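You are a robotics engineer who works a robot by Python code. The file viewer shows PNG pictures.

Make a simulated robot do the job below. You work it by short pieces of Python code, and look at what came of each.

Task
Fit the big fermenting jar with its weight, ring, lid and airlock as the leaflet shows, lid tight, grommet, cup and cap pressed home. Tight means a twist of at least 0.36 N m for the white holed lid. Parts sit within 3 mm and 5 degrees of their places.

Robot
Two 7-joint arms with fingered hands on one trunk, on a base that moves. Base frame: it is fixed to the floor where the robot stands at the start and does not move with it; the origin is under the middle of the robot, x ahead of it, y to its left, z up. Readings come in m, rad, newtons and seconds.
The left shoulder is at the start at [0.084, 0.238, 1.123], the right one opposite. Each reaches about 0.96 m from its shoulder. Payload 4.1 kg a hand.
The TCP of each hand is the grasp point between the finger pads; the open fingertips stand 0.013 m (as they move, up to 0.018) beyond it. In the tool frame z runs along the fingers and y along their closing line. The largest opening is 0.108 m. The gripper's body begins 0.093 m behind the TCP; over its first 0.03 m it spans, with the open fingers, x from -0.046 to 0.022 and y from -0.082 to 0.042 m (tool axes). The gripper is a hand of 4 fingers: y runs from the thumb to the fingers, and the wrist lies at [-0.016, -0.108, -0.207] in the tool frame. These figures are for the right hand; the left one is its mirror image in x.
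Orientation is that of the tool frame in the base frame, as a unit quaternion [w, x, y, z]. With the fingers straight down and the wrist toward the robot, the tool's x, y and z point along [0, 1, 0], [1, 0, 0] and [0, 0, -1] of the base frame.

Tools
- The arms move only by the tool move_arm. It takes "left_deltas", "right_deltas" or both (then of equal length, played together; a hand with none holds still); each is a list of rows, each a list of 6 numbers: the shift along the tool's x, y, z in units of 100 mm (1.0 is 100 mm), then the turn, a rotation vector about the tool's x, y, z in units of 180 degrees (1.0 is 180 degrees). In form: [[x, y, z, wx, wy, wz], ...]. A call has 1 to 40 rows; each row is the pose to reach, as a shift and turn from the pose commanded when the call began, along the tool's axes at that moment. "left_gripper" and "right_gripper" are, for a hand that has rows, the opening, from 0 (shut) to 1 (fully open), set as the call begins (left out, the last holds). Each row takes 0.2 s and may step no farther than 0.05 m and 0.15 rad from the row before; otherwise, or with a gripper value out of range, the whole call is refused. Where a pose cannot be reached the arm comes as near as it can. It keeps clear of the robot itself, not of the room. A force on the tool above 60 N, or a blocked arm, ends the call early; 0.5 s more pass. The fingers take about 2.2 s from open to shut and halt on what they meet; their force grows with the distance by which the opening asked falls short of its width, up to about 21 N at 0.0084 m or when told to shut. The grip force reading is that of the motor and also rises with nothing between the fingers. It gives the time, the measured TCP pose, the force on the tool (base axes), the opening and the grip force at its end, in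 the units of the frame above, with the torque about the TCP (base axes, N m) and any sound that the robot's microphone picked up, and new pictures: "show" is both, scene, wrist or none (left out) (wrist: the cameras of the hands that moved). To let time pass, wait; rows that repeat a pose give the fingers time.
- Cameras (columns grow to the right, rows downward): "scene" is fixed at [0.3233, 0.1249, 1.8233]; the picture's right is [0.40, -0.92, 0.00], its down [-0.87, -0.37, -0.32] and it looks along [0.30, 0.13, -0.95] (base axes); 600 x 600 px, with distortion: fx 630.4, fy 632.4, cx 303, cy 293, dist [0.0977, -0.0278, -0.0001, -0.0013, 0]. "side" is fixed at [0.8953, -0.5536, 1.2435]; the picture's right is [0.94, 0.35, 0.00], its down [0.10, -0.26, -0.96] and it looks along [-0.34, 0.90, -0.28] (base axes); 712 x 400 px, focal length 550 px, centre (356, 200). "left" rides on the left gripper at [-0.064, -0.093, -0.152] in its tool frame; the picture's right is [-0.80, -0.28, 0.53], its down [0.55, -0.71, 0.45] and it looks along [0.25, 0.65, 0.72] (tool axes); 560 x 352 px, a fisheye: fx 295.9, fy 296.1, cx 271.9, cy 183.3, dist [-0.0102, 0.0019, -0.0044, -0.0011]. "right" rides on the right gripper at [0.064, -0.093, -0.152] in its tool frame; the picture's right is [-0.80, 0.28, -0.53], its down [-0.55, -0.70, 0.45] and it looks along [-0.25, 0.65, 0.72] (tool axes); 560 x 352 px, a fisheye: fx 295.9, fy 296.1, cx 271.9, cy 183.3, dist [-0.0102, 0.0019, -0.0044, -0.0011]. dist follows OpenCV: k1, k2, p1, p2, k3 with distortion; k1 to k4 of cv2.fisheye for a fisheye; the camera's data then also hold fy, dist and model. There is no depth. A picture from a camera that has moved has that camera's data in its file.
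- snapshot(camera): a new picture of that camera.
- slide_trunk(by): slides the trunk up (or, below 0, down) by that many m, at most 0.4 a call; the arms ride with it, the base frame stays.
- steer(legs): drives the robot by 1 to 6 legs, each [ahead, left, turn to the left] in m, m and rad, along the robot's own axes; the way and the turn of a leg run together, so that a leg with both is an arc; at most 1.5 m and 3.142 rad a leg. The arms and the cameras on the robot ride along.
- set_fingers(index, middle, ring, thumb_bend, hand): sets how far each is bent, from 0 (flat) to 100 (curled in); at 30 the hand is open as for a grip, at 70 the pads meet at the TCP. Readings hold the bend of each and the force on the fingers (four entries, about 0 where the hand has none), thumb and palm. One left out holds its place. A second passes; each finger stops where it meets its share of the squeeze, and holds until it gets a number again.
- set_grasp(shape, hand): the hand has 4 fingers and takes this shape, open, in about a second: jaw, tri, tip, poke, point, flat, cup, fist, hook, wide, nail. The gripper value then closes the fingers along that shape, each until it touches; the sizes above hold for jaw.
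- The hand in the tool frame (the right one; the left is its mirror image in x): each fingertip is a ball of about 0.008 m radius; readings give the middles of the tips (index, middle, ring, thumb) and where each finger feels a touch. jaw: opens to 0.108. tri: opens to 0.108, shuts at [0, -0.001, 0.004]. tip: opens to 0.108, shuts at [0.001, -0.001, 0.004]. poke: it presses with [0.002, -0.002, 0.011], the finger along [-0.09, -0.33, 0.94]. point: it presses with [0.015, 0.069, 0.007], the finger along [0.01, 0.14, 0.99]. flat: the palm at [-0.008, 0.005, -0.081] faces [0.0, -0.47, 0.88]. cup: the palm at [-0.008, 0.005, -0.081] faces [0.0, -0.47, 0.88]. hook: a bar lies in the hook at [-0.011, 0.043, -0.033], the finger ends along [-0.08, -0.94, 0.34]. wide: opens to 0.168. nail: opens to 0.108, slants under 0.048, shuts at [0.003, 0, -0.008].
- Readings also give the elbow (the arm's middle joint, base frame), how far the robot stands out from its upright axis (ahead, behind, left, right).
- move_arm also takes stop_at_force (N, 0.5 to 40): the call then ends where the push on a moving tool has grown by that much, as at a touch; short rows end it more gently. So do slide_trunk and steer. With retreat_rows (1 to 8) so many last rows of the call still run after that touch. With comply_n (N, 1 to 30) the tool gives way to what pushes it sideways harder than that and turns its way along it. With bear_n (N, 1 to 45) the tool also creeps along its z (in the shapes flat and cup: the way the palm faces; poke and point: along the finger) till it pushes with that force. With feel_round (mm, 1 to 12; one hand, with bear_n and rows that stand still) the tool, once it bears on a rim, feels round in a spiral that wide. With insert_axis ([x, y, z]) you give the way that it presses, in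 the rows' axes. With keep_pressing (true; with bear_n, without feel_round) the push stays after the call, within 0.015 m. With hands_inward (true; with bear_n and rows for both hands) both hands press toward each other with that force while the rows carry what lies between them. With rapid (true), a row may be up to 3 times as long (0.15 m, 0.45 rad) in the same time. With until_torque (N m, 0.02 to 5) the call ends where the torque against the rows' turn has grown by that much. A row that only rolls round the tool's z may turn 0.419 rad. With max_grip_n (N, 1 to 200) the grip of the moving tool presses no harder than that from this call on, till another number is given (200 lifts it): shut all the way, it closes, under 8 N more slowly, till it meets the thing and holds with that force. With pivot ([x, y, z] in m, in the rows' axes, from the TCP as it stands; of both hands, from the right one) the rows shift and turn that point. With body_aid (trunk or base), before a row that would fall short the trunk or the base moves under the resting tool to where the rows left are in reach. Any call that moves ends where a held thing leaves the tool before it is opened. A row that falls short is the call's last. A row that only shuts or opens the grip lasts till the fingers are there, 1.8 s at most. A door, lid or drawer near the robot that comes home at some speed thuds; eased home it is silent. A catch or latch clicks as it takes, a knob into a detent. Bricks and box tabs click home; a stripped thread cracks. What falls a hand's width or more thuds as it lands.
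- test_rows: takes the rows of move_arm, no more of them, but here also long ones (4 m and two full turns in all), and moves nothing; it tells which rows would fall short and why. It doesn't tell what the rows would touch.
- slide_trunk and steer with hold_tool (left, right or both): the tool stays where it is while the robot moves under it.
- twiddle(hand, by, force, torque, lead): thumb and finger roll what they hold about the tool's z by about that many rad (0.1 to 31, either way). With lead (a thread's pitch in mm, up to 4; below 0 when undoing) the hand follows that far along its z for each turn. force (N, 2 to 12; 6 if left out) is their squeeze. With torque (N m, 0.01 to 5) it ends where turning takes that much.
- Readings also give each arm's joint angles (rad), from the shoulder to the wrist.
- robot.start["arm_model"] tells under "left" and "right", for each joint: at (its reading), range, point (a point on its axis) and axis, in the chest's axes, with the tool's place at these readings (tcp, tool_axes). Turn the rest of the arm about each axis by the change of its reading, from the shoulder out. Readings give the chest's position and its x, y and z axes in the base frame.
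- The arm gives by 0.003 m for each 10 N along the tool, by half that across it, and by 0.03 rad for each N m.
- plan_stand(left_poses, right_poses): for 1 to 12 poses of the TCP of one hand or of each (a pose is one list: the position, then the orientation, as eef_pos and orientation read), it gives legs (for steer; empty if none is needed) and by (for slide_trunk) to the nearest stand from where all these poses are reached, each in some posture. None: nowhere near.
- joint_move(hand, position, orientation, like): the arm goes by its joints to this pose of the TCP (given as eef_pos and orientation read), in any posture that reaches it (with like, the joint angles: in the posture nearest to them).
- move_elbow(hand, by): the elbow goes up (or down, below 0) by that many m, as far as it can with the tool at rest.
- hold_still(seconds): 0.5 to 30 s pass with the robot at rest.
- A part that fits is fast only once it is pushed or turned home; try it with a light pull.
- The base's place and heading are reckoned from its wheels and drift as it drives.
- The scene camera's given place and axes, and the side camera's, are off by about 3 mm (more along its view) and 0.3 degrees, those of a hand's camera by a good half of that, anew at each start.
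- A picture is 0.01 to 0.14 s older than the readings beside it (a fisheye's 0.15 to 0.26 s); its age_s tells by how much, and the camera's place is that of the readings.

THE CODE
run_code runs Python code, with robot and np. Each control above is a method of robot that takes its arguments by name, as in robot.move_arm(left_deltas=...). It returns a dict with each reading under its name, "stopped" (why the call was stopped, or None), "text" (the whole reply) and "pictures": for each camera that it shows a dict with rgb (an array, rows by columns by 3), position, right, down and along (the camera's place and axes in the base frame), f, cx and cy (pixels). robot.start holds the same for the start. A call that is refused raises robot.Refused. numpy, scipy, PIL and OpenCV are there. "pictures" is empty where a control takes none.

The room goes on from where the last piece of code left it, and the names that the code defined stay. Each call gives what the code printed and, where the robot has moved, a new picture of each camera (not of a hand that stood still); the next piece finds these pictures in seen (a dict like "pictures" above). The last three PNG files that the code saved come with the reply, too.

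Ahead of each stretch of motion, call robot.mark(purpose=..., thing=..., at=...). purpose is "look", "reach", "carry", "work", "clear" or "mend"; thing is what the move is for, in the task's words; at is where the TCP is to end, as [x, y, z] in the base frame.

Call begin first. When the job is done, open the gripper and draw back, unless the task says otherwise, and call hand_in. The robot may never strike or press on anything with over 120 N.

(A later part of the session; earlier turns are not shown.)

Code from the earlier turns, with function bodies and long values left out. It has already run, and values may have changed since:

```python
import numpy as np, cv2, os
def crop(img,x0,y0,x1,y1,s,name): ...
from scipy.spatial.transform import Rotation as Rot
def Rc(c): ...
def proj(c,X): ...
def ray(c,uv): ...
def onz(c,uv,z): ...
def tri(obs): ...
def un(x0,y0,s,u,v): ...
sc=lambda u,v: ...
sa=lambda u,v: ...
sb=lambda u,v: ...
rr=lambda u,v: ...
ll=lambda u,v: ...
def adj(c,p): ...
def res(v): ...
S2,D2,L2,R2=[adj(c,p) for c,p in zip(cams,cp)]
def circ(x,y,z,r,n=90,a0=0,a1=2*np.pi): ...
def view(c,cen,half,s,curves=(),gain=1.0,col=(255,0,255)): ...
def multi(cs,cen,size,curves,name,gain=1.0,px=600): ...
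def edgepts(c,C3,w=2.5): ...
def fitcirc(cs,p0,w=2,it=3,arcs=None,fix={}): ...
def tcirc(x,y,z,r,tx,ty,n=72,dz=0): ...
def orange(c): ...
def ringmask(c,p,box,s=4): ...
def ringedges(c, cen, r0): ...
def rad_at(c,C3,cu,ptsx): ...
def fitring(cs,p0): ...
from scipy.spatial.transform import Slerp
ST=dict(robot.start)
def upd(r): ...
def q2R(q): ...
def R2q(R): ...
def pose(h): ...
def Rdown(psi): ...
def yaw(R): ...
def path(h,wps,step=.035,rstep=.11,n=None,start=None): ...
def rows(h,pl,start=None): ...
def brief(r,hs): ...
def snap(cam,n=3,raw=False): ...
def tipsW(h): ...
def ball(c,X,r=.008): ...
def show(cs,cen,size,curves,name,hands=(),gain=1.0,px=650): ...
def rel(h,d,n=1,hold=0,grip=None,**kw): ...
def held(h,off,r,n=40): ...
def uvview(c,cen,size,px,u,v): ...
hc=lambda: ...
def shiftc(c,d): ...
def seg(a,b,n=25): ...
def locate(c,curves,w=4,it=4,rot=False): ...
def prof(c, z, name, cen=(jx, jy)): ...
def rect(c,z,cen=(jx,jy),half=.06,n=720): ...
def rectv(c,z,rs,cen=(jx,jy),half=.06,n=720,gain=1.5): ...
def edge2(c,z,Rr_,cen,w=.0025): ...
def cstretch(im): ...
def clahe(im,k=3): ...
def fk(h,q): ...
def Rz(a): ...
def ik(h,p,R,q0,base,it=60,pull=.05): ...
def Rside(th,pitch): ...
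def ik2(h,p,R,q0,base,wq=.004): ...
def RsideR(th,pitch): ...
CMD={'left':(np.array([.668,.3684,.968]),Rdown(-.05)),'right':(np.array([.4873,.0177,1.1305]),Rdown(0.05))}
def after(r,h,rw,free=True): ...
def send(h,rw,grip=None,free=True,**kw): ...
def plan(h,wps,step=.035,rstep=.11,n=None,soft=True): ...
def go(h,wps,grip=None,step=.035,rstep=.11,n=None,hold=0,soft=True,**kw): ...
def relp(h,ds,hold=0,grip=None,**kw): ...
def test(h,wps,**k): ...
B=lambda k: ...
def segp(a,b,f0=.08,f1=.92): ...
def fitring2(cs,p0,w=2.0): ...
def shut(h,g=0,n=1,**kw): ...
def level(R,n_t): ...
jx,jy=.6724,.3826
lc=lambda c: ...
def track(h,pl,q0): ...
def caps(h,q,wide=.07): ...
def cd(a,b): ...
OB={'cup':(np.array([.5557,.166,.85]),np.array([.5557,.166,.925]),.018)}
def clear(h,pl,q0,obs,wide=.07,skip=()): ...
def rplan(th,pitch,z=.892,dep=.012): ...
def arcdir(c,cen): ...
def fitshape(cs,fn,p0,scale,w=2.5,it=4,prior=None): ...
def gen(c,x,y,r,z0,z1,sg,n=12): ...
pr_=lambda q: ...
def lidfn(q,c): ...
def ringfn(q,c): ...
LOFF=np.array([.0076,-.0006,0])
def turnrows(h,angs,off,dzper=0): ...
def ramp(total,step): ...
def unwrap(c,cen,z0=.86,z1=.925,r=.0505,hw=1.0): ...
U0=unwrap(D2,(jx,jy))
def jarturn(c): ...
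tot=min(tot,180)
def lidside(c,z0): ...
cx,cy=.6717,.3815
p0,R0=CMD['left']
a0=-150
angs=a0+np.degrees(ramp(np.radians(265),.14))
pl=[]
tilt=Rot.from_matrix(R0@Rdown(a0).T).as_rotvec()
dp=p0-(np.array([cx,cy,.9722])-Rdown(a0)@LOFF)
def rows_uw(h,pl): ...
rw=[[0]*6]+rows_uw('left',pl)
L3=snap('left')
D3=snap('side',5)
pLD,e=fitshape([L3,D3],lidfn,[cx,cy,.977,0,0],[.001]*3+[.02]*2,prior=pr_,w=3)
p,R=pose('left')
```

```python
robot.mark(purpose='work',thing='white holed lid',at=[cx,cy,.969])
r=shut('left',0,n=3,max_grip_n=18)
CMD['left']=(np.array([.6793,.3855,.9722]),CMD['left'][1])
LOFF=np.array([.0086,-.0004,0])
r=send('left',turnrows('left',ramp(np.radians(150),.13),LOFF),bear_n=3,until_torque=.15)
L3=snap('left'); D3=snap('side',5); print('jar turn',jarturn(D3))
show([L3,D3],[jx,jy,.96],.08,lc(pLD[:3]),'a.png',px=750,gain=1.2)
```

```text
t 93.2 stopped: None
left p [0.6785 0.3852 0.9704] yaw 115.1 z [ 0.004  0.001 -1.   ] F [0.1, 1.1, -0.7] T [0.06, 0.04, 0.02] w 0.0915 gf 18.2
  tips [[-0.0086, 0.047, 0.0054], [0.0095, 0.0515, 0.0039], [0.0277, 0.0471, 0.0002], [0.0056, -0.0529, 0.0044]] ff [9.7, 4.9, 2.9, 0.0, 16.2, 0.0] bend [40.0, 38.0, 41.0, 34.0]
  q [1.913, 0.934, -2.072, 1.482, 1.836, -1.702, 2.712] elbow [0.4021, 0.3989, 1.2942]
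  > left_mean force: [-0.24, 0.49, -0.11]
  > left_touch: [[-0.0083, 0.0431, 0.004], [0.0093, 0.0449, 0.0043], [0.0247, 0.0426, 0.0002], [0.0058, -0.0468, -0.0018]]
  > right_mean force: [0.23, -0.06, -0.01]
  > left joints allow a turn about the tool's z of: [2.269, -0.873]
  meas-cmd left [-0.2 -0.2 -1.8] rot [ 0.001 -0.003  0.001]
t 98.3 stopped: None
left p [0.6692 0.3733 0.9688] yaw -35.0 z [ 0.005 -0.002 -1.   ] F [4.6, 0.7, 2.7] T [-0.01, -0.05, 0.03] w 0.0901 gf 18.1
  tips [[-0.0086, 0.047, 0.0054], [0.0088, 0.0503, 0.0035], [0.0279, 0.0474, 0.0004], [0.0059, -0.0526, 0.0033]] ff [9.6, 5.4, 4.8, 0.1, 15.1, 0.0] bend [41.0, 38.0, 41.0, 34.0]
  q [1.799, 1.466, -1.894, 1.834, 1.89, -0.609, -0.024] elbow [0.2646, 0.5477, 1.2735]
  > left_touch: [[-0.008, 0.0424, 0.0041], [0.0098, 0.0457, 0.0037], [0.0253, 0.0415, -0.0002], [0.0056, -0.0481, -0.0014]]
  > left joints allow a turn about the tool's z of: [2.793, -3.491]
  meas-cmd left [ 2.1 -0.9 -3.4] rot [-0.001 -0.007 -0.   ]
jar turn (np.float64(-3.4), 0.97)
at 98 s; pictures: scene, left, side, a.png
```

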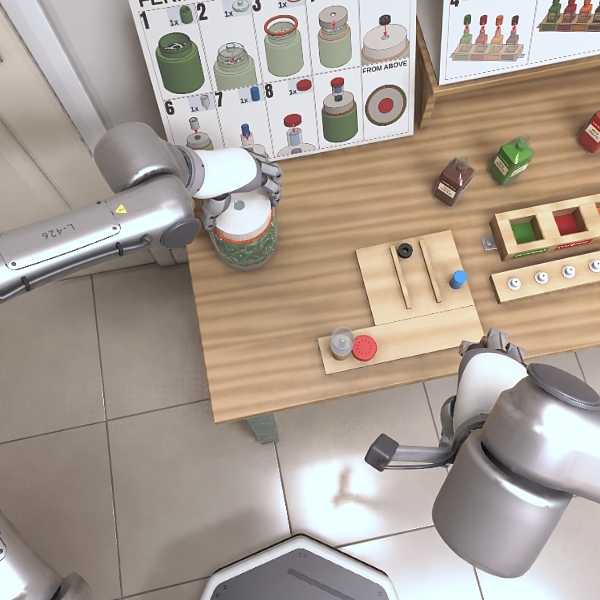

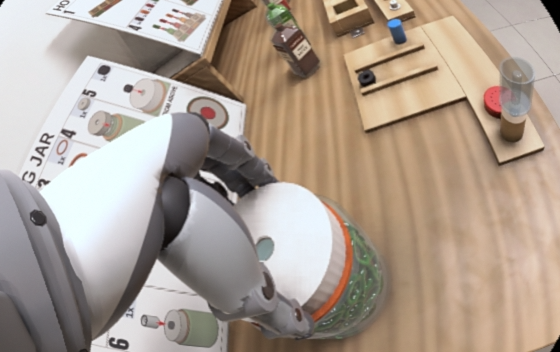

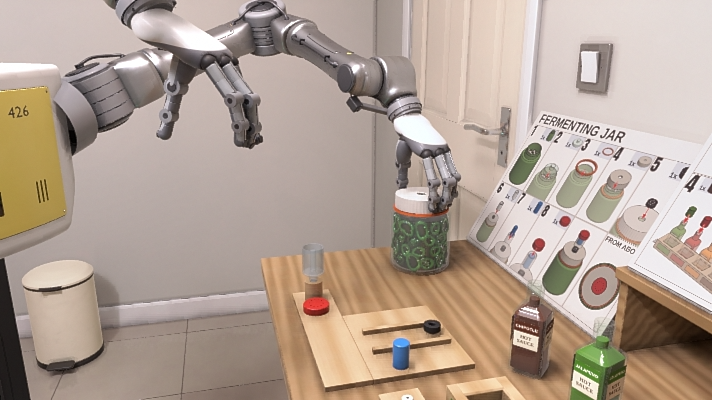

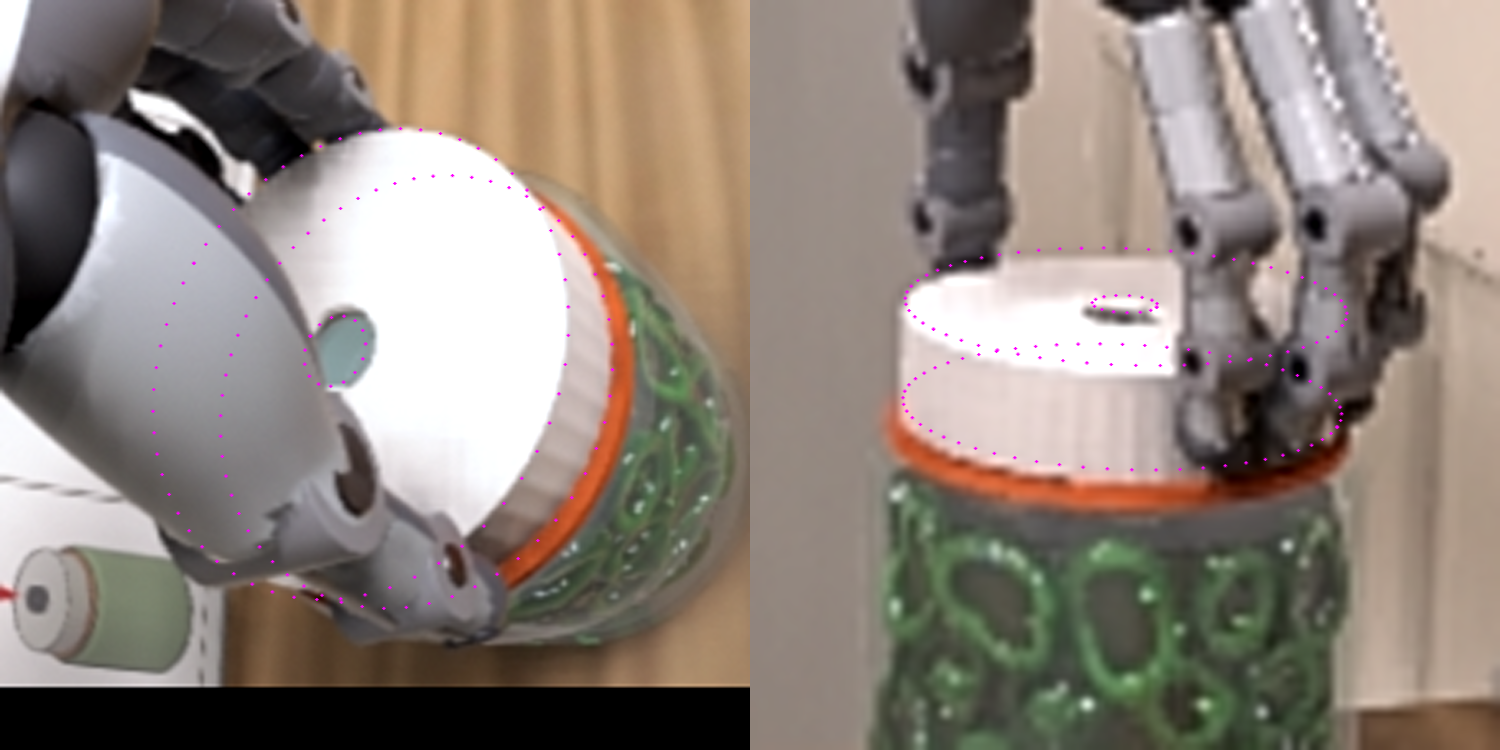

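```python
cx,cy=.6714,.3814
Rg=RsideR(54,20); zh=np.r_[Rg[:2,2]/np.linalg.norm(Rg[:2,2]),0]; tgR=np.array([cx,cy,.886])+zh*.004
Rm=Slerp([0,1],Rot.from_matrix([CMD['right'][1],Rg]))(.6).as_matrix()
wp=[(np.array([.545,.20,1.075]),Rm),(tgR-zh*.105+[-.012,.009,.085],Rg),(tgR-zh*.065+[-.002,.002,.025],Rg)]
pl=path('right',wp+[(tgR-zh*.025+[0,0,.003],Rg),(tgR,Rg)],start=CMD['right'],step=.025)
CL=caps('left',ST['left_joint angles']); obs=dict(OB); obs.update({'L'+k:v for k,v in CL.items() if k in('fore','j6','cam','elbow','palm')})
tr=clear('right',pl,ST['right_joint angles'],obs,wide=.092)
stroke=[(np.array([cx,cy,.968])-Rdown(a)@[.008,0,0],Rdown(a)) for a in np.arange(-35,-166,-10)]
trL=track('left',stroke,ST['left_joint angles']); CR=caps('right',tr[-1][0])
print(min((round(cd(a,b),3),ka,kb,i) for i,(q,e) in enumerate(trL) for ka,a in caps('left',q).items() for kb,b in CR.items() if not(ka in('fing','thumb') and kb in('fing','thumb','palm'))))
test('right',wp+[(tgR,Rg)]); print(tgR)
```

```text
q end [ 1.67 -0.26 -1.62  0.85 -2.8   1.08 -0.  ] err 0.0 {'cup': (np.float64(0.034), 'palm', 17), 'Lelbow': (np.float64(0.256), 'j6', 15), 'Lfore': (np.float64(0.095), 'j6', 22), 'Lj6': (np.float64(0.078), 'j6', 22), 'Lpalm': (np.float64(0.097), 'cam', 22), 'Lcam': (np.float64(0.063), 'j6', 22), 'table': (np.float64(0.026), 'palm', 22)}
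(np.float64(0.024), 'fing', 'cam', 13)
every row is in reach
right fingertips at the last pose, as now bent (base frame): [[0.726, 0.352, 0.893], [0.723, 0.346, 0.875], [0.717, 0.338, 0.86], [0.623, 0.418, 0.879]]
[0.67375114 0.38463607 0.886     ]
at 98 s; pictures: scene, side
```

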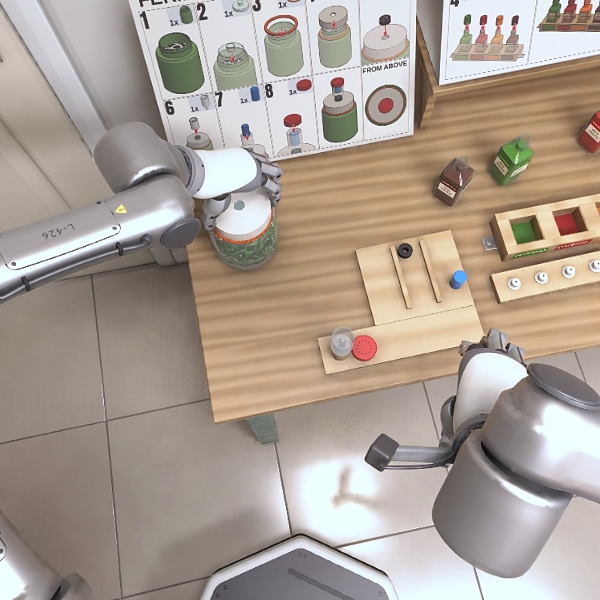

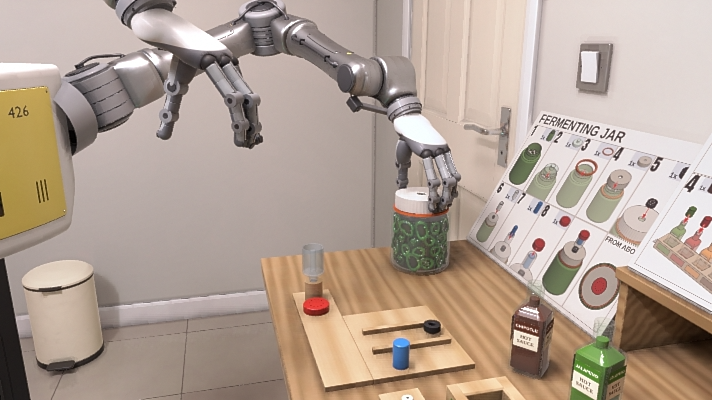

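```python
robot.mark(purpose='reach',thing='fermenting jar',at=tgR.tolist())
r=upd(robot.set_grasp(shape='wide',hand='right'))
r=go('right',wp,grip=.9,step=.03,rstep=.11); brief(r,['left'])
R3=snap('right'); D3=snap('side'); S3=snap('scene')
jb=[circ(cx,cy,.8405,.054,60),circ(cx,cy,.943,.054,60),circ(cx,cy,.9745,.0472,60)]
show([R3,S3],[cx-.02,cy-.02,.91],.13,jb,'a.png',['right'],px=750)
```

```text
t 104.4 stopped: None
right p [0.6322 0.3318 0.9111] yaw -36.2 z [ 0.555  0.758 -0.344] F [0.1, -0.2, -0.3] T [0.0, -0.01, 0.0] w 0.1516 gf 0.2
  tips [[0.0086, 0.0834, -0.0127], [-0.0108, 0.0832, -0.0107], [-0.0276, 0.084, -0.0145], [-0.0102, -0.083, -0.0106]] ff [0.0, 0.0, 0.0, 0.0, 0.1, 0.0] bend [19.0, 19.0, 17.0, 0.0]
  q [1.651, -0.059, -1.55, 1.312, -2.876, 1.349, 0.023] elbow [0.4384, -0.0657, 1.1232]
  > left_touch: [[-0.0082, 0.0424, 0.0041], [0.0077, 0.0452, 0.0042], [0.024, 0.0414, 0.001], [0.006, -0.048, -0.0009]]
  > right joints allow a turn about the tool's z of: [3.316, -0.349]
  meas-cmd right [-1.3 -2.2  0.1] rot [-0.002  0.001 -0.004]
t 104.4 stopped: None
left p [0.6691 0.3733 0.9685] yaw -35.1 z [ 0.004 -0.007 -1.   ] F [4.5, -0.6, 3.2] T [-0.04, -0.06, 0.05] w 0.0894 gf 18.2
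  tips [[-0.0083, 0.047, 0.0042], [0.0088, 0.0503, 0.0035], [0.0272, 0.0475, 0.0001], [0.0059, -0.0526, 0.0033]] ff [9.5, 5.3, 3.8, 0.0, 14.3, 0.1] bend [41.0, 38.0, 41.0, 35.0]
  q [1.791, 1.461, -1.901, 1.838, 1.88, -0.592, -0.017] elbow [0.27, 0.5483, 1.2756]
  > left_touch: [[-0.0082, 0.0424, 0.0041], [0.0077, 0.0452, 0.0042], [0.024, 0.0414, 0.001], [0.006, -0.048, -0.0009]]
  > right joints allow a turn about the tool's z of: [3.316, -0.349]
at 104 s; pictures: scene, right, side, a.png
```

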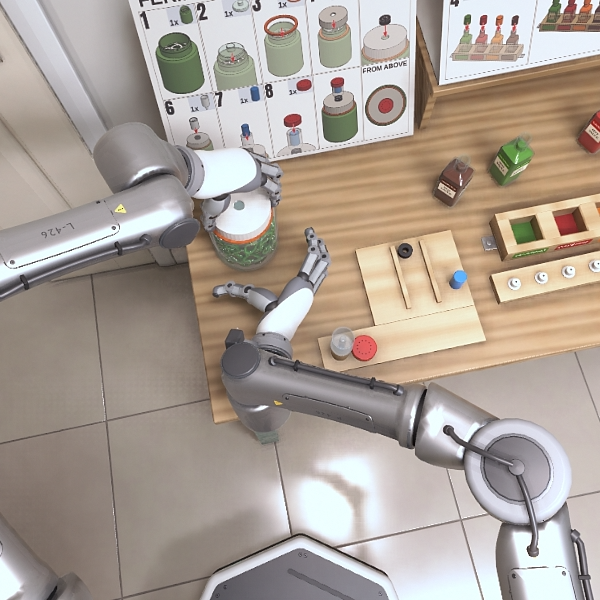

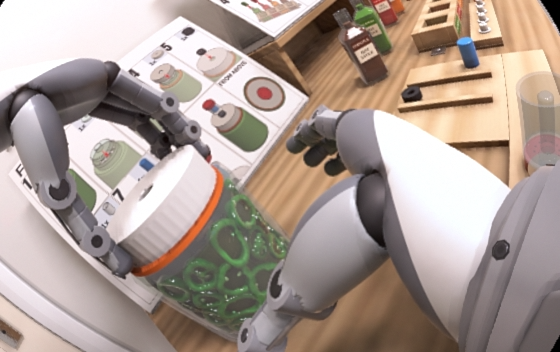

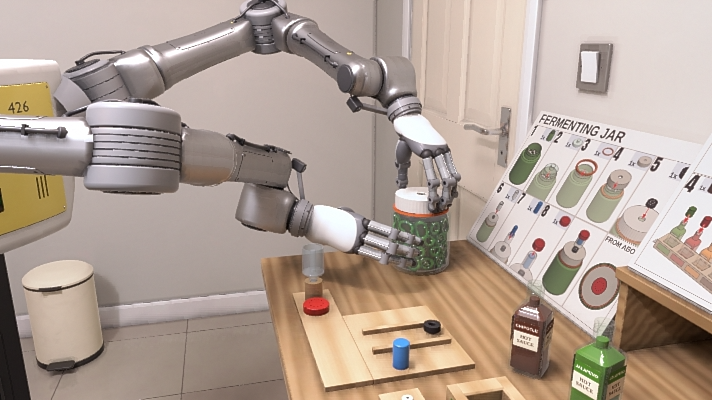

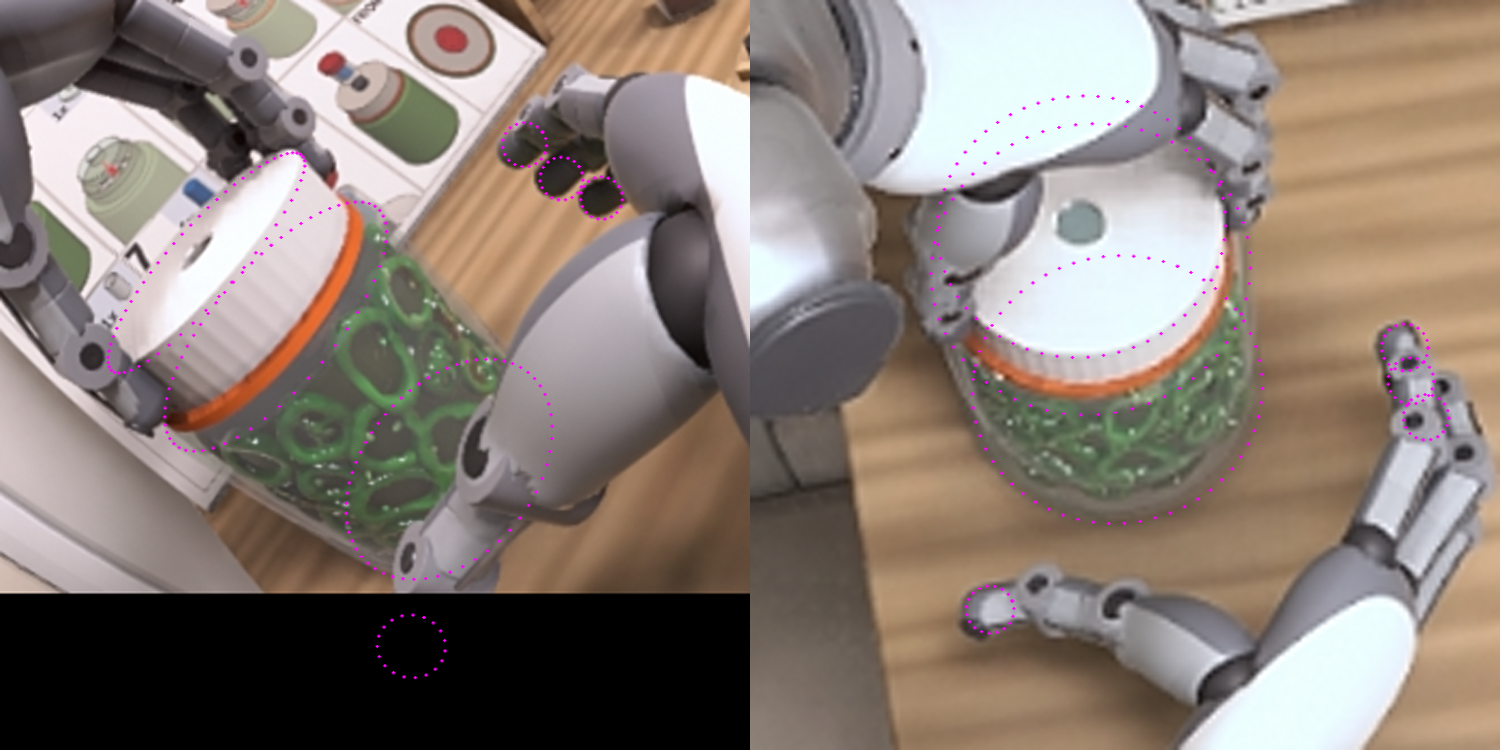

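```python
r=go('right',[(tgR-zh*.025+[0,0,.003],Rg),(tgR,Rg)],step=.01,stop_at_force=5)
if r['stopped'] is None:
    r=shut('right',0,n=4,max_grip_n=20,free=False); brief(r,['left'])
R3=snap('right'); D3=snap('side'); S3=snap('scene'); print('jar turn',jarturn(D3))
show([R3,S3],[cx-.01,cy-.01,.91],.12,jb,'a.png',['right'],px=750)
```

```text
t 108.2 stopped: None
right p [0.674  0.3828 0.8849] yaw -36.2 z [ 0.555  0.758 -0.344] F [-0.4, -0.3, -0.7] T [0.03, 0.01, -0.02] w 0.1517 gf 0.1
  tips [[0.0086, 0.0834, -0.0127], [-0.0108, 0.0832, -0.0107], [-0.0276, 0.084, -0.0145], [-0.0098, -0.0831, -0.0121]] ff [0.0, 0.1, 0.1, 0.1, 0.1, 0.1] bend [19.0, 19.0, 17.0, 0.0]
  q [1.625, -0.25, -1.567, 0.883, -2.88, 1.112, -0.024] elbow [0.4019, -0.0122, 1.0954]
  > left_touch: [[-0.0078, 0.0425, 0.0037], [0.0081, 0.0447, 0.0031], [0.0237, 0.0422, -0.0002], [0.0058, -0.048, -0.0011]]
  > right joints allow a turn about the tool's z of: [2.967, -0.175]
  meas-cmd right [ 0.2 -1.8 -1.1] rot [-0.002  0.001 -0.004]
t 111.5 stopped: None
right p [0.6721 0.3826 0.8848] yaw -36.0 z [ 0.551  0.759 -0.346] F [-2.4, -0.5, 0.3] T [-0.03, 0.05, 0.06] w 0.097 gf 20.2
  tips [[0.0084, 0.0593, 0.003], [-0.0095, 0.0582, 0.0042], [-0.0268, 0.0581, -0.0009], [-0.0083, -0.0624, 0.0007]] ff [20.7, 13.8, 5.5, 0.0, 42.3, 0.0] bend [33.0, 32.0, 33.0, 34.0]
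  q [1.625, -0.248, -1.567, 0.887, -2.876, 1.112, -0.026] elbow [0.4021, -0.01, 1.0978]
  > left_mean force: [2.81, 0.12, 2.89]
  > left_touch: [[-0.0073, 0.0426, 0.0042], [0.0083, 0.0443, 0.0042], [0.0236, 0.0415, -0.0001], [0.0061, -0.0481, -0.002]]
  > right_mean force: [0.62, -1.75, -0.02]
  > right_touch: [[0.0101, 0.053, -0.0189], [-0.0094, 0.0536, 0.0043], [-0.0265, 0.0531, 0.0014], [-0.0041, -0.0524, -0.0217]]
  > right joints allow a turn about the tool's z of: [2.967, -0.175]
  meas-cmd right [-1.7 -1.6 -0.9] rot [-0.002  0.004  0.001]
t 111.5 stopped: None
left p [0.6673 0.3742 0.9686] yaw -35.1 z [ 0.004 -0.007 -1.   ] F [3.1, 1.5, 3.5] T [-0.07, -0.14, -0.07] w 0.089 gf 18.0
  tips [[-0.0095, 0.0467, 0.0039], [0.0086, 0.0495, 0.0055], [0.0272, 0.0475, 0.0001], [0.0059, -0.0526, 0.0033]] ff [9.0, 4.9, 4.6, 0.1, 15.3, 0.0] bend [41.0, 38.0, 41.0, 35.0]
  q [1.784, 1.459, -1.902, 1.838, 1.878, -0.586, -0.019] elbow [0.2688, 0.5485, 1.2776]
  > left_mean force: [2.81, 0.12, 2.89]
  > left_touch: [[-0.0073, 0.0426, 0.0042], [0.0083, 0.0443, 0.0042], [0.0236, 0.0415, -0.0001], [0.0061, -0.0481, -0.002]]
  > right_mean force: [0.62, -1.75, -0.02]
  > right_touch: [[0.0101, 0.053, -0.0189], [-0.0094, 0.0536, 0.0043], [-0.0265, 0.0531, 0.0014], [-0.0041, -0.0524, -0.0217]]
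  > right joints allow a turn about the tool's z of: [2.967, -0.175]
jar turn (np.float64(-37.2), 0.24)
at 112 s; pictures: scene, right, side, a.png
```

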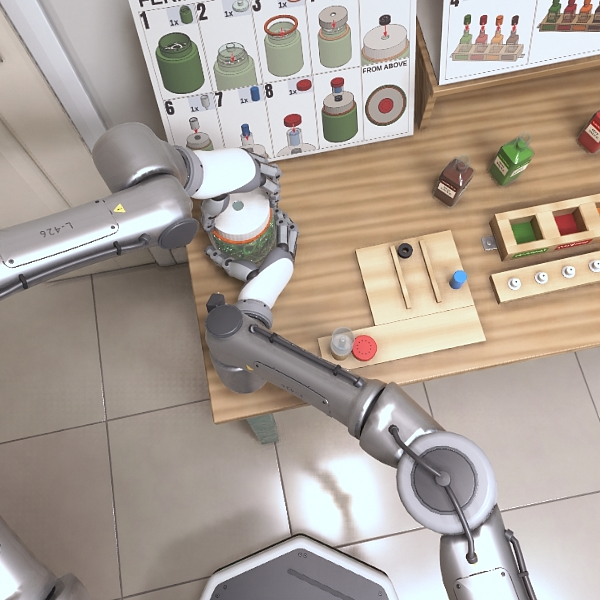

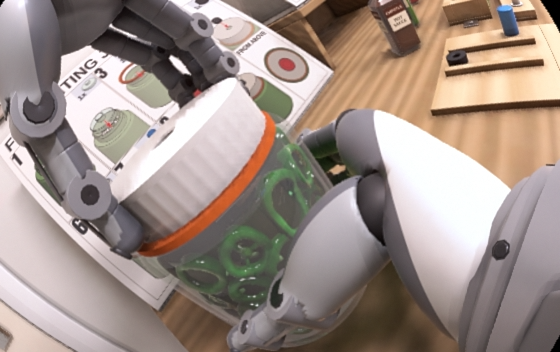

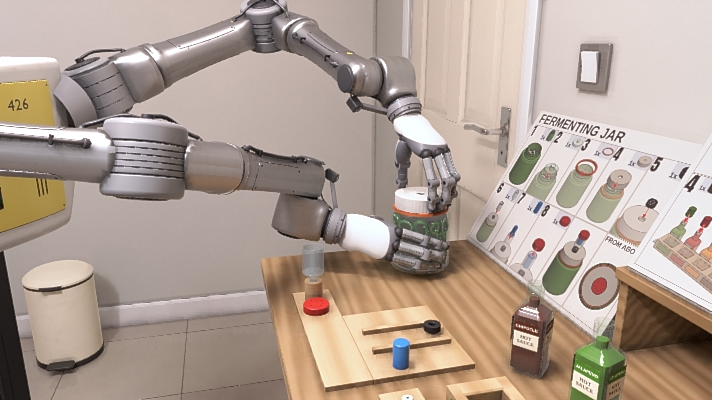

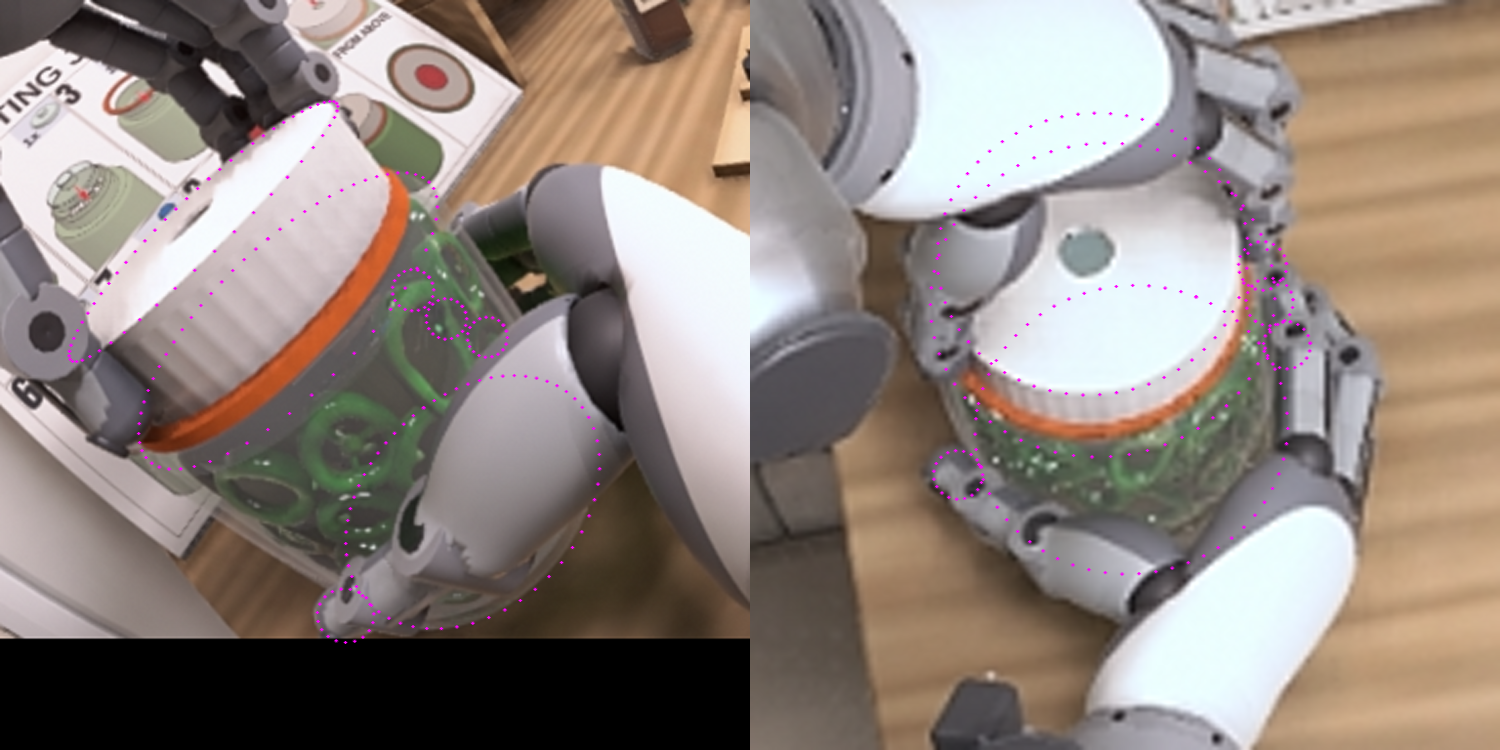

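```python
LOFF=np.array([.0082,-.0008,0])
def axtorque():
    out=[]
    p,R=pose('left'); c=p+R@LOFF
    for h in('left','right'):
        ph=pose(h)[0]; out.append(round(ST[h+'_torque'][2]+np.cross(ph-c,ST[h+'_contact_force'])[2],3))
    return out
robot.mark(purpose='work',thing='white holed lid',at=[cx,cy,.967])
CMD['left']=(np.array([.6682,.3738,.9686]),CMD['left'][1])
r=send('left',turnrows('left',np.arange(1,39)*.055,LOFF),bear_n=2,until_torque=.22); brief(r,['right']); print('axis torque',axtorque())
R4=snap('right')
show([R3,R4],[cx-.01,cy-.01,.93],.08,[],'a.png',px=750)
```

```text
t 115.9 stopped: stopped in row 20 (left hand): the torque grew by the amount asked; the commanded pose is now the measured one
left p [0.6628 0.3821 0.9671] yaw -91.8 z [-0.004 -0.01  -1.   ] F [-1.0, 1.5, 2.2] T [0.02, 0.02, -0.15] w 0.0874 gf 18.2
  tips [[-0.0095, 0.0462, 0.0041], [0.0087, 0.0503, 0.0043], [0.0267, 0.0456, -0.0002], [0.0061, -0.0543, 0.0034]] ff [8.4, 4.3, 3.3, 0.1, 16.0, 0.0] bend [42.0, 39.0, 42.0, 35.0]
  q [1.489, 1.251, -1.407, 1.29, 2.412, -1.367, -1.335] elbow [0.3369, 0.5171, 1.2167]
  > left_touch: [[-0.0094, 0.0413, 0.0034], [0.0081, 0.0446, 0.0042], [0.0232, 0.0421, 0.0003], [0.0065, -0.0478, -0.0013]]
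  > right_touch: [[0.0109, 0.0485, -0.0192], [-0.0094, 0.0515, 0.0058], [-0.026, 0.0496, 0.001], [-0.0066, -0.06, -0.0053]]
  > left joints allow a turn about the tool's z of: [1.92, -4.363]
  > stopped in row 20 (left hand): the torque grew by the amount asked; the commanded pose is now the measured one
t 115.9 stopped: stopped in row 20 (left hand): the torque grew by the amount asked; the commanded pose is now the measured one
right p [0.6746 0.3816 0.8846] yaw -36.7 z [ 0.56   0.754 -0.343] F [0.7, -0.7, -0.4] T [0.08, 0.04, -0.03] w 0.1058 gf 20.3
  tips [[0.0089, 0.0545, 0.004], [-0.0087, 0.0565, 0.0043], [-0.0275, 0.0547, 0.0008], [-0.0089, -0.0644, 0.0001]] ff [16.1, 10.3, 4.0, 0.0, 30.7, 0.1] bend [35.0, 35.0, 35.0, 37.0]
  q [1.623, -0.25, -1.564, 0.881, -2.876, 1.115, -0.023] elbow [0.4034, -0.0109, 1.096]
  > left_touch: [[-0.0094, 0.0413, 0.0034], [0.0081, 0.0446, 0.0042], [0.0232, 0.0421, 0.0003], [0.0065, -0.0478, -0.0013]]
  > right_touch: [[0.0109, 0.0485, -0.0192], [-0.0094, 0.0515, 0.0058], [-0.026, 0.0496, 0.001], [-0.0066, -0.06, -0.0053]]
  > left joints allow a turn about the tool's z of: [1.92, -4.363]
  > stopped in row 20 (left hand): the torque grew by the amount asked; the commanded pose is now the measured one
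axis torque [np.float64(-0.163), np.float64(-0.032)]
at 116 s; pictures: scene, right, left, side, a.png
```

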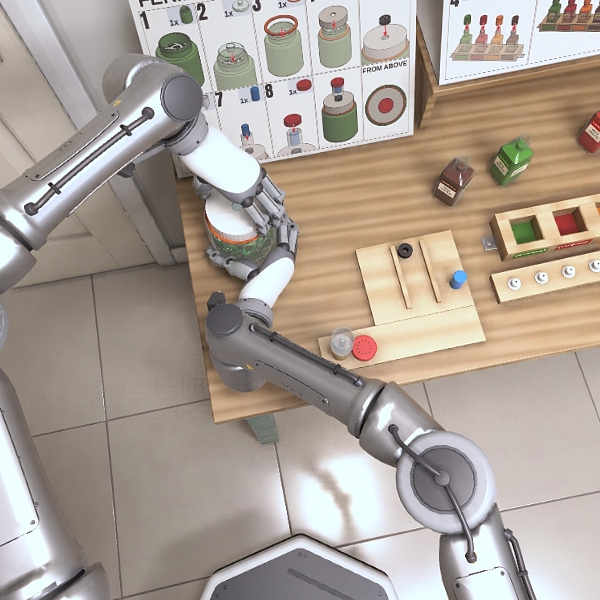

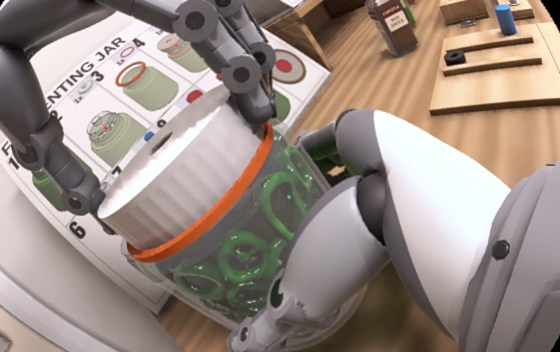

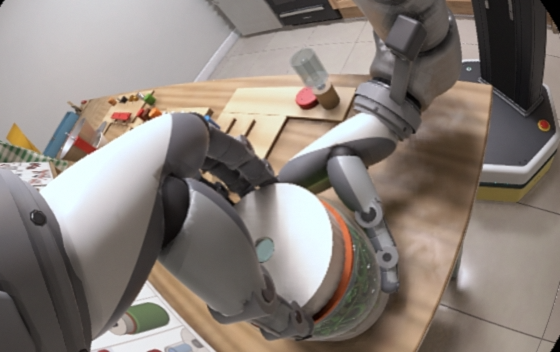

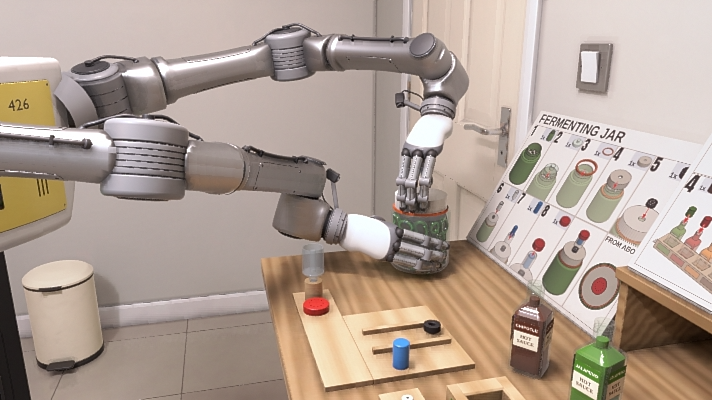

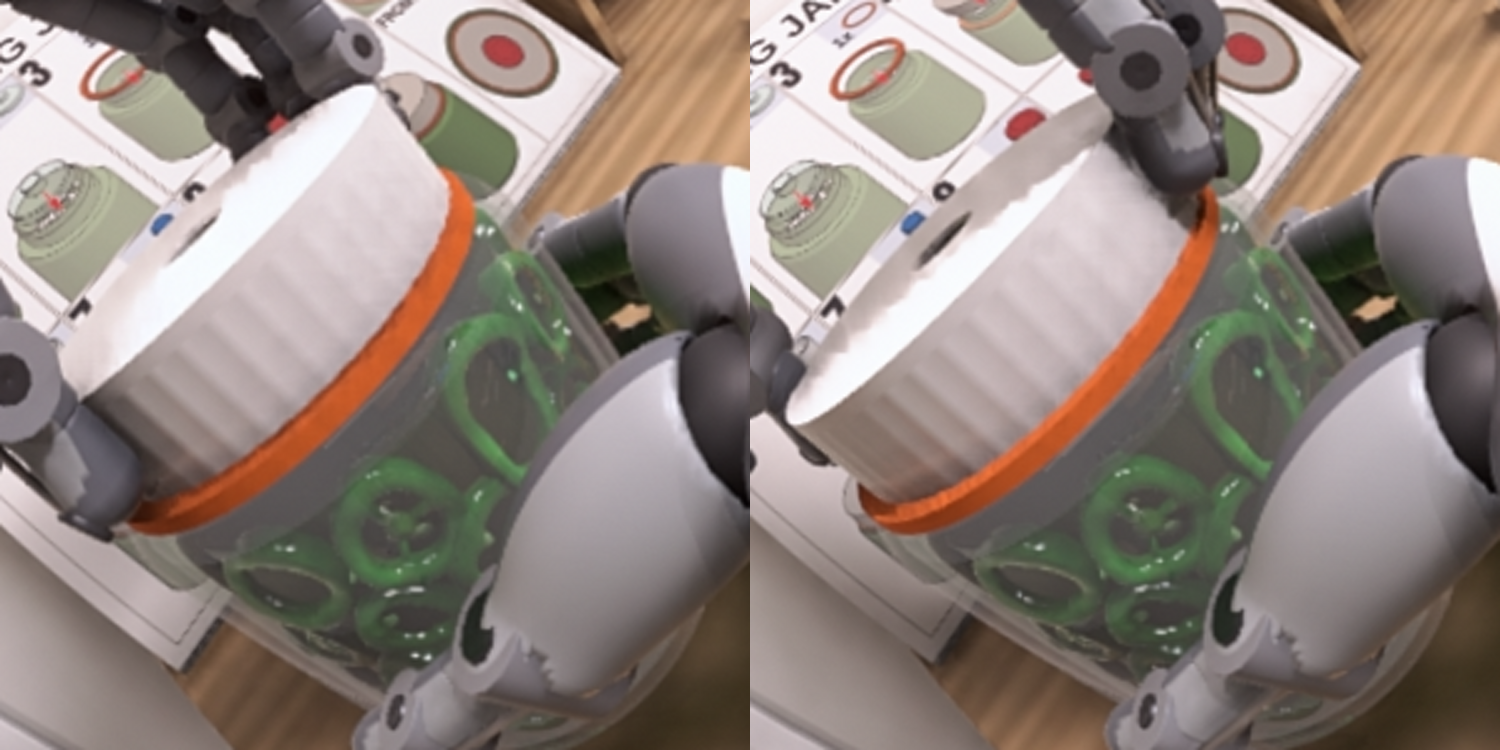

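```python
rw=turnrows('left',np.arange(1,6)*.016,LOFF); rw+=[rw[-1]]*2
r=send('left',rw,until_torque=.7,free=False); print('axis torque',axtorque(),'right T',ST['right_torque'],ST['right_contact_force'])
```

```text
t 119.0 stopped: None
left p [0.6629 0.3825 0.9673] yaw -95.4 z [-0.004 -0.008 -1.   ] F [-1.5, 0.2, 0.1] T [-0.03, 0.0, 0.52] w 0.0882 gf 18.0
  tips [[-0.0095, 0.0464, 0.0038], [0.0096, 0.0497, 0.0032], [0.0277, 0.0461, -0.0005], [0.0063, -0.0536, 0.0035]] ff [8.8, 5.0, 4.0, 0.1, 17.6, 0.0] bend [41.0, 39.0, 42.0, 35.0]
  q [1.484, 1.229, -1.391, 1.255, 2.409, -1.421, -1.388] elbow [0.343, 0.5121, 1.2143]
  > left_mean force: [-1.67, 0.46, -0.11]
  > left_touch: [[-0.0088, 0.0419, 0.0039], [0.0087, 0.0451, 0.0026], [0.0259, 0.0413, 0.0002], [0.0067, -0.0483, -0.0014]]
  > right_mean force: [0.17, 0.75, -0.15]
  > right_touch: [[0.0087, 0.0506, 0.0005], [-0.0085, 0.0511, 0.0044], [-0.0268, 0.0503, 0.0013], [-0.007, -0.0593, -0.004]]
  > left joints allow a turn about the tool's z of: [1.745, -4.538]
  meas-cmd left [ 0.1 -0.3  0.2] rot [ 0.002 -0.     0.018]
axis torque [np.float64(0.518), np.float64(-0.438)] right T [0.02, -0.02, -0.44] [0.0, 0.5, 0.5]
at 119 s; pictures: scene, left, side
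```

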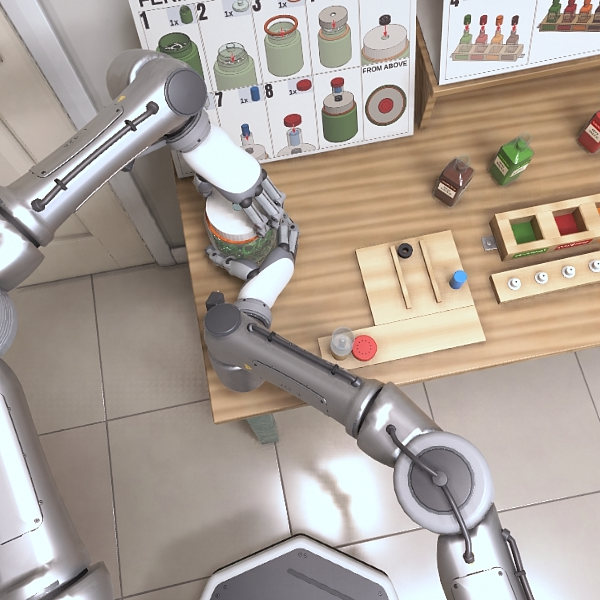

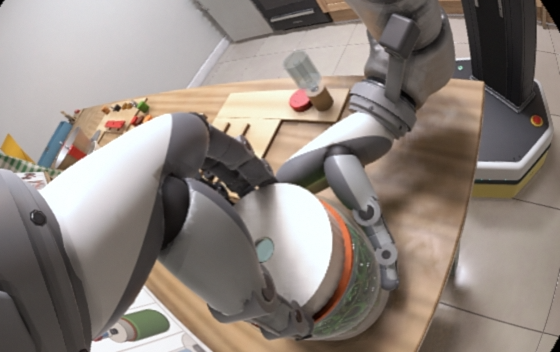

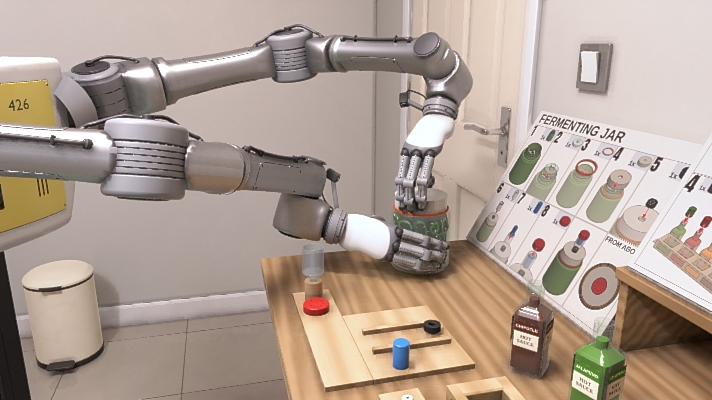

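```python
rw=turnrows('left',[.006,.012],LOFF); rw+=[rw[-1]]
r=send('left',rw,until_torque=.3,free=False); print('axis torque',axtorque())
R4=snap('right'); D3=snap('side')
show([R4,D3],[cx,cy,.95],.07,[],'a.png',px=750)
```

```text
t 120.9 stopped: None
left p [0.6624 0.3819 0.9672] yaw -95.7 z [-0.004 -0.01  -1.   ] F [2.1, -1.5, 1.9] T [-0.02, -0.03, 0.58] w 0.0876 gf 18.4
  tips [[-0.0095, 0.0464, 0.0038], [0.0096, 0.0497, 0.0032], [0.0273, 0.0469, 0.0], [0.0063, -0.0536, 0.0035]] ff [8.7, 5.3, 4.7, 0.0, 16.8, 0.1] bend [41.0, 39.0, 42.0, 35.0]
  q [1.48, 1.229, -1.388, 1.253, 2.412, -1.428, -1.396] elbow [0.3446, 0.5123, 1.2134]
  > left_touch: [[-0.0074, 0.0417, 0.0048], [0.0094, 0.0457, 0.004], [0.0248, 0.0419, 0.0003], [0.007, -0.0481, -0.0014]]
  > right_touch: [[0.0088, 0.0513, -0.0004], [-0.0091, 0.0503, 0.0049], [-0.0269, 0.0497, 0.0008], [-0.0072, -0.0598, -0.0036]]
  > left joints allow a turn about the tool's z of: [1.745, -4.538]
  meas-cmd left [-0.4 -1.   0.1] rot [-0.    -0.     0.024]
axis torque [np.float64(0.592), np.float64(-0.465)]
at 121 s; pictures: scene, side, a.png
```

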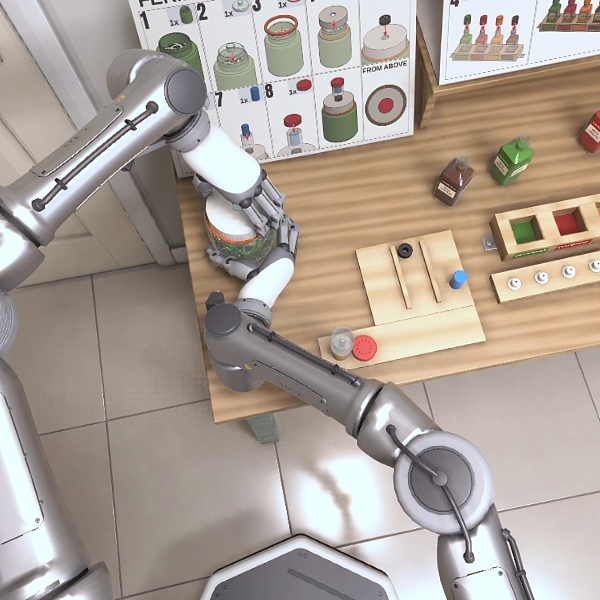

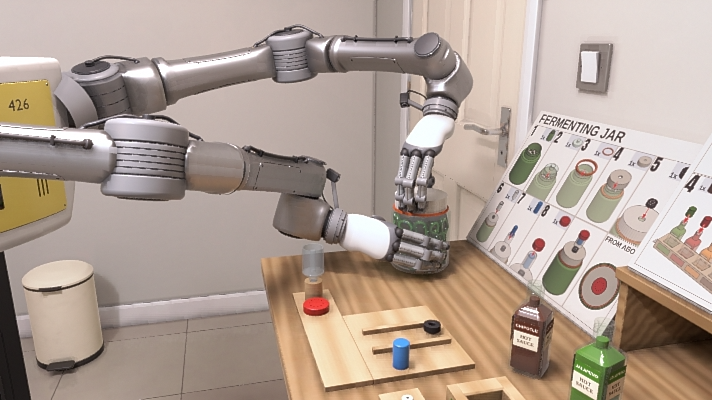

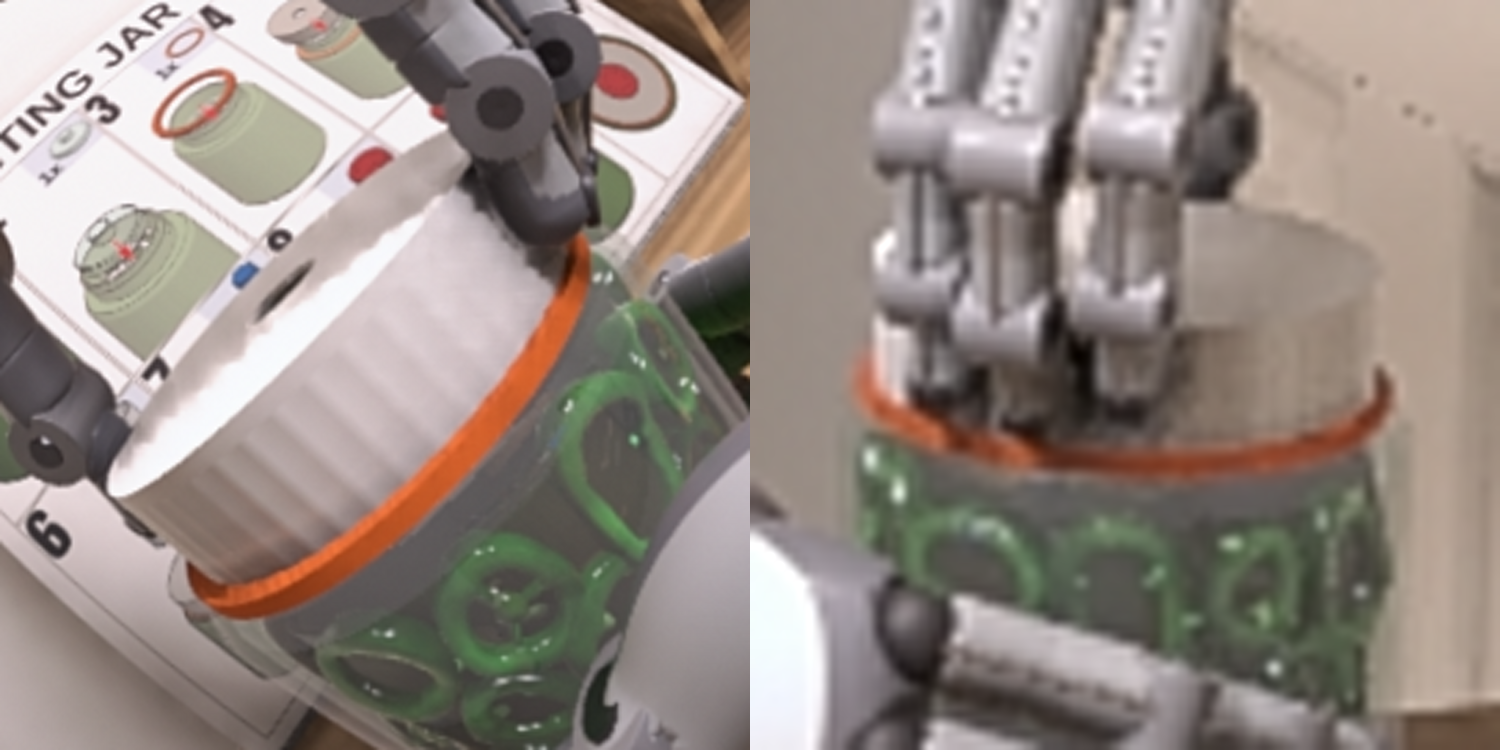

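```python
CMD['left']=(np.array([.6627,.3823,.9672]),Rot.from_rotvec([0,0,-.024]).as_matrix()@pose('left')[1])
pR,RR=CMD['right']; Rp=RsideR(22,50)
wpR=[(pR-zh*.03+[0,0,.006],Rg),(pR-zh*.065+[-.002,.002,.03],Rg),(pR-zh*.10+[-.012,.009,.10],Rg),(np.array([.56,.15,1.07]),RsideR(44,35)),(np.array([.50,-.13,1.09]),Rp)]
plR=path('right',wpR,start=CMD['right'],step=.032)
clear('right',plR,ST['right_joint angles'],OB,wide=.092)
rwR=[[0]*6]*4+plan('right',wpR,step=.032)
pL0,RL0=CMD['left']
rwL=[[0]*6]*2+plan('left',[(pL0+[0,0,.02],None),(pL0+[.004,-.004,.055],Rdown(-88))],step=.015)
rwL+=[rwL[-1]]*(len(rwR)-len(rwL))
print(len(rwR),robot.test_rows(left_deltas=rwL,right_deltas=rwR)['text'].split('\n')[0])
```

```text
q end [ 1.87  0.96 -1.26  2.31 -1.87  1.99 -0.11] err 0.0002 {'cup': (np.float64(0.037), 'palm', 3), 'table': (np.float64(0.027), 'palm', 0)}
27 every row is in reach
at 121 s; pictures: scene, side
```

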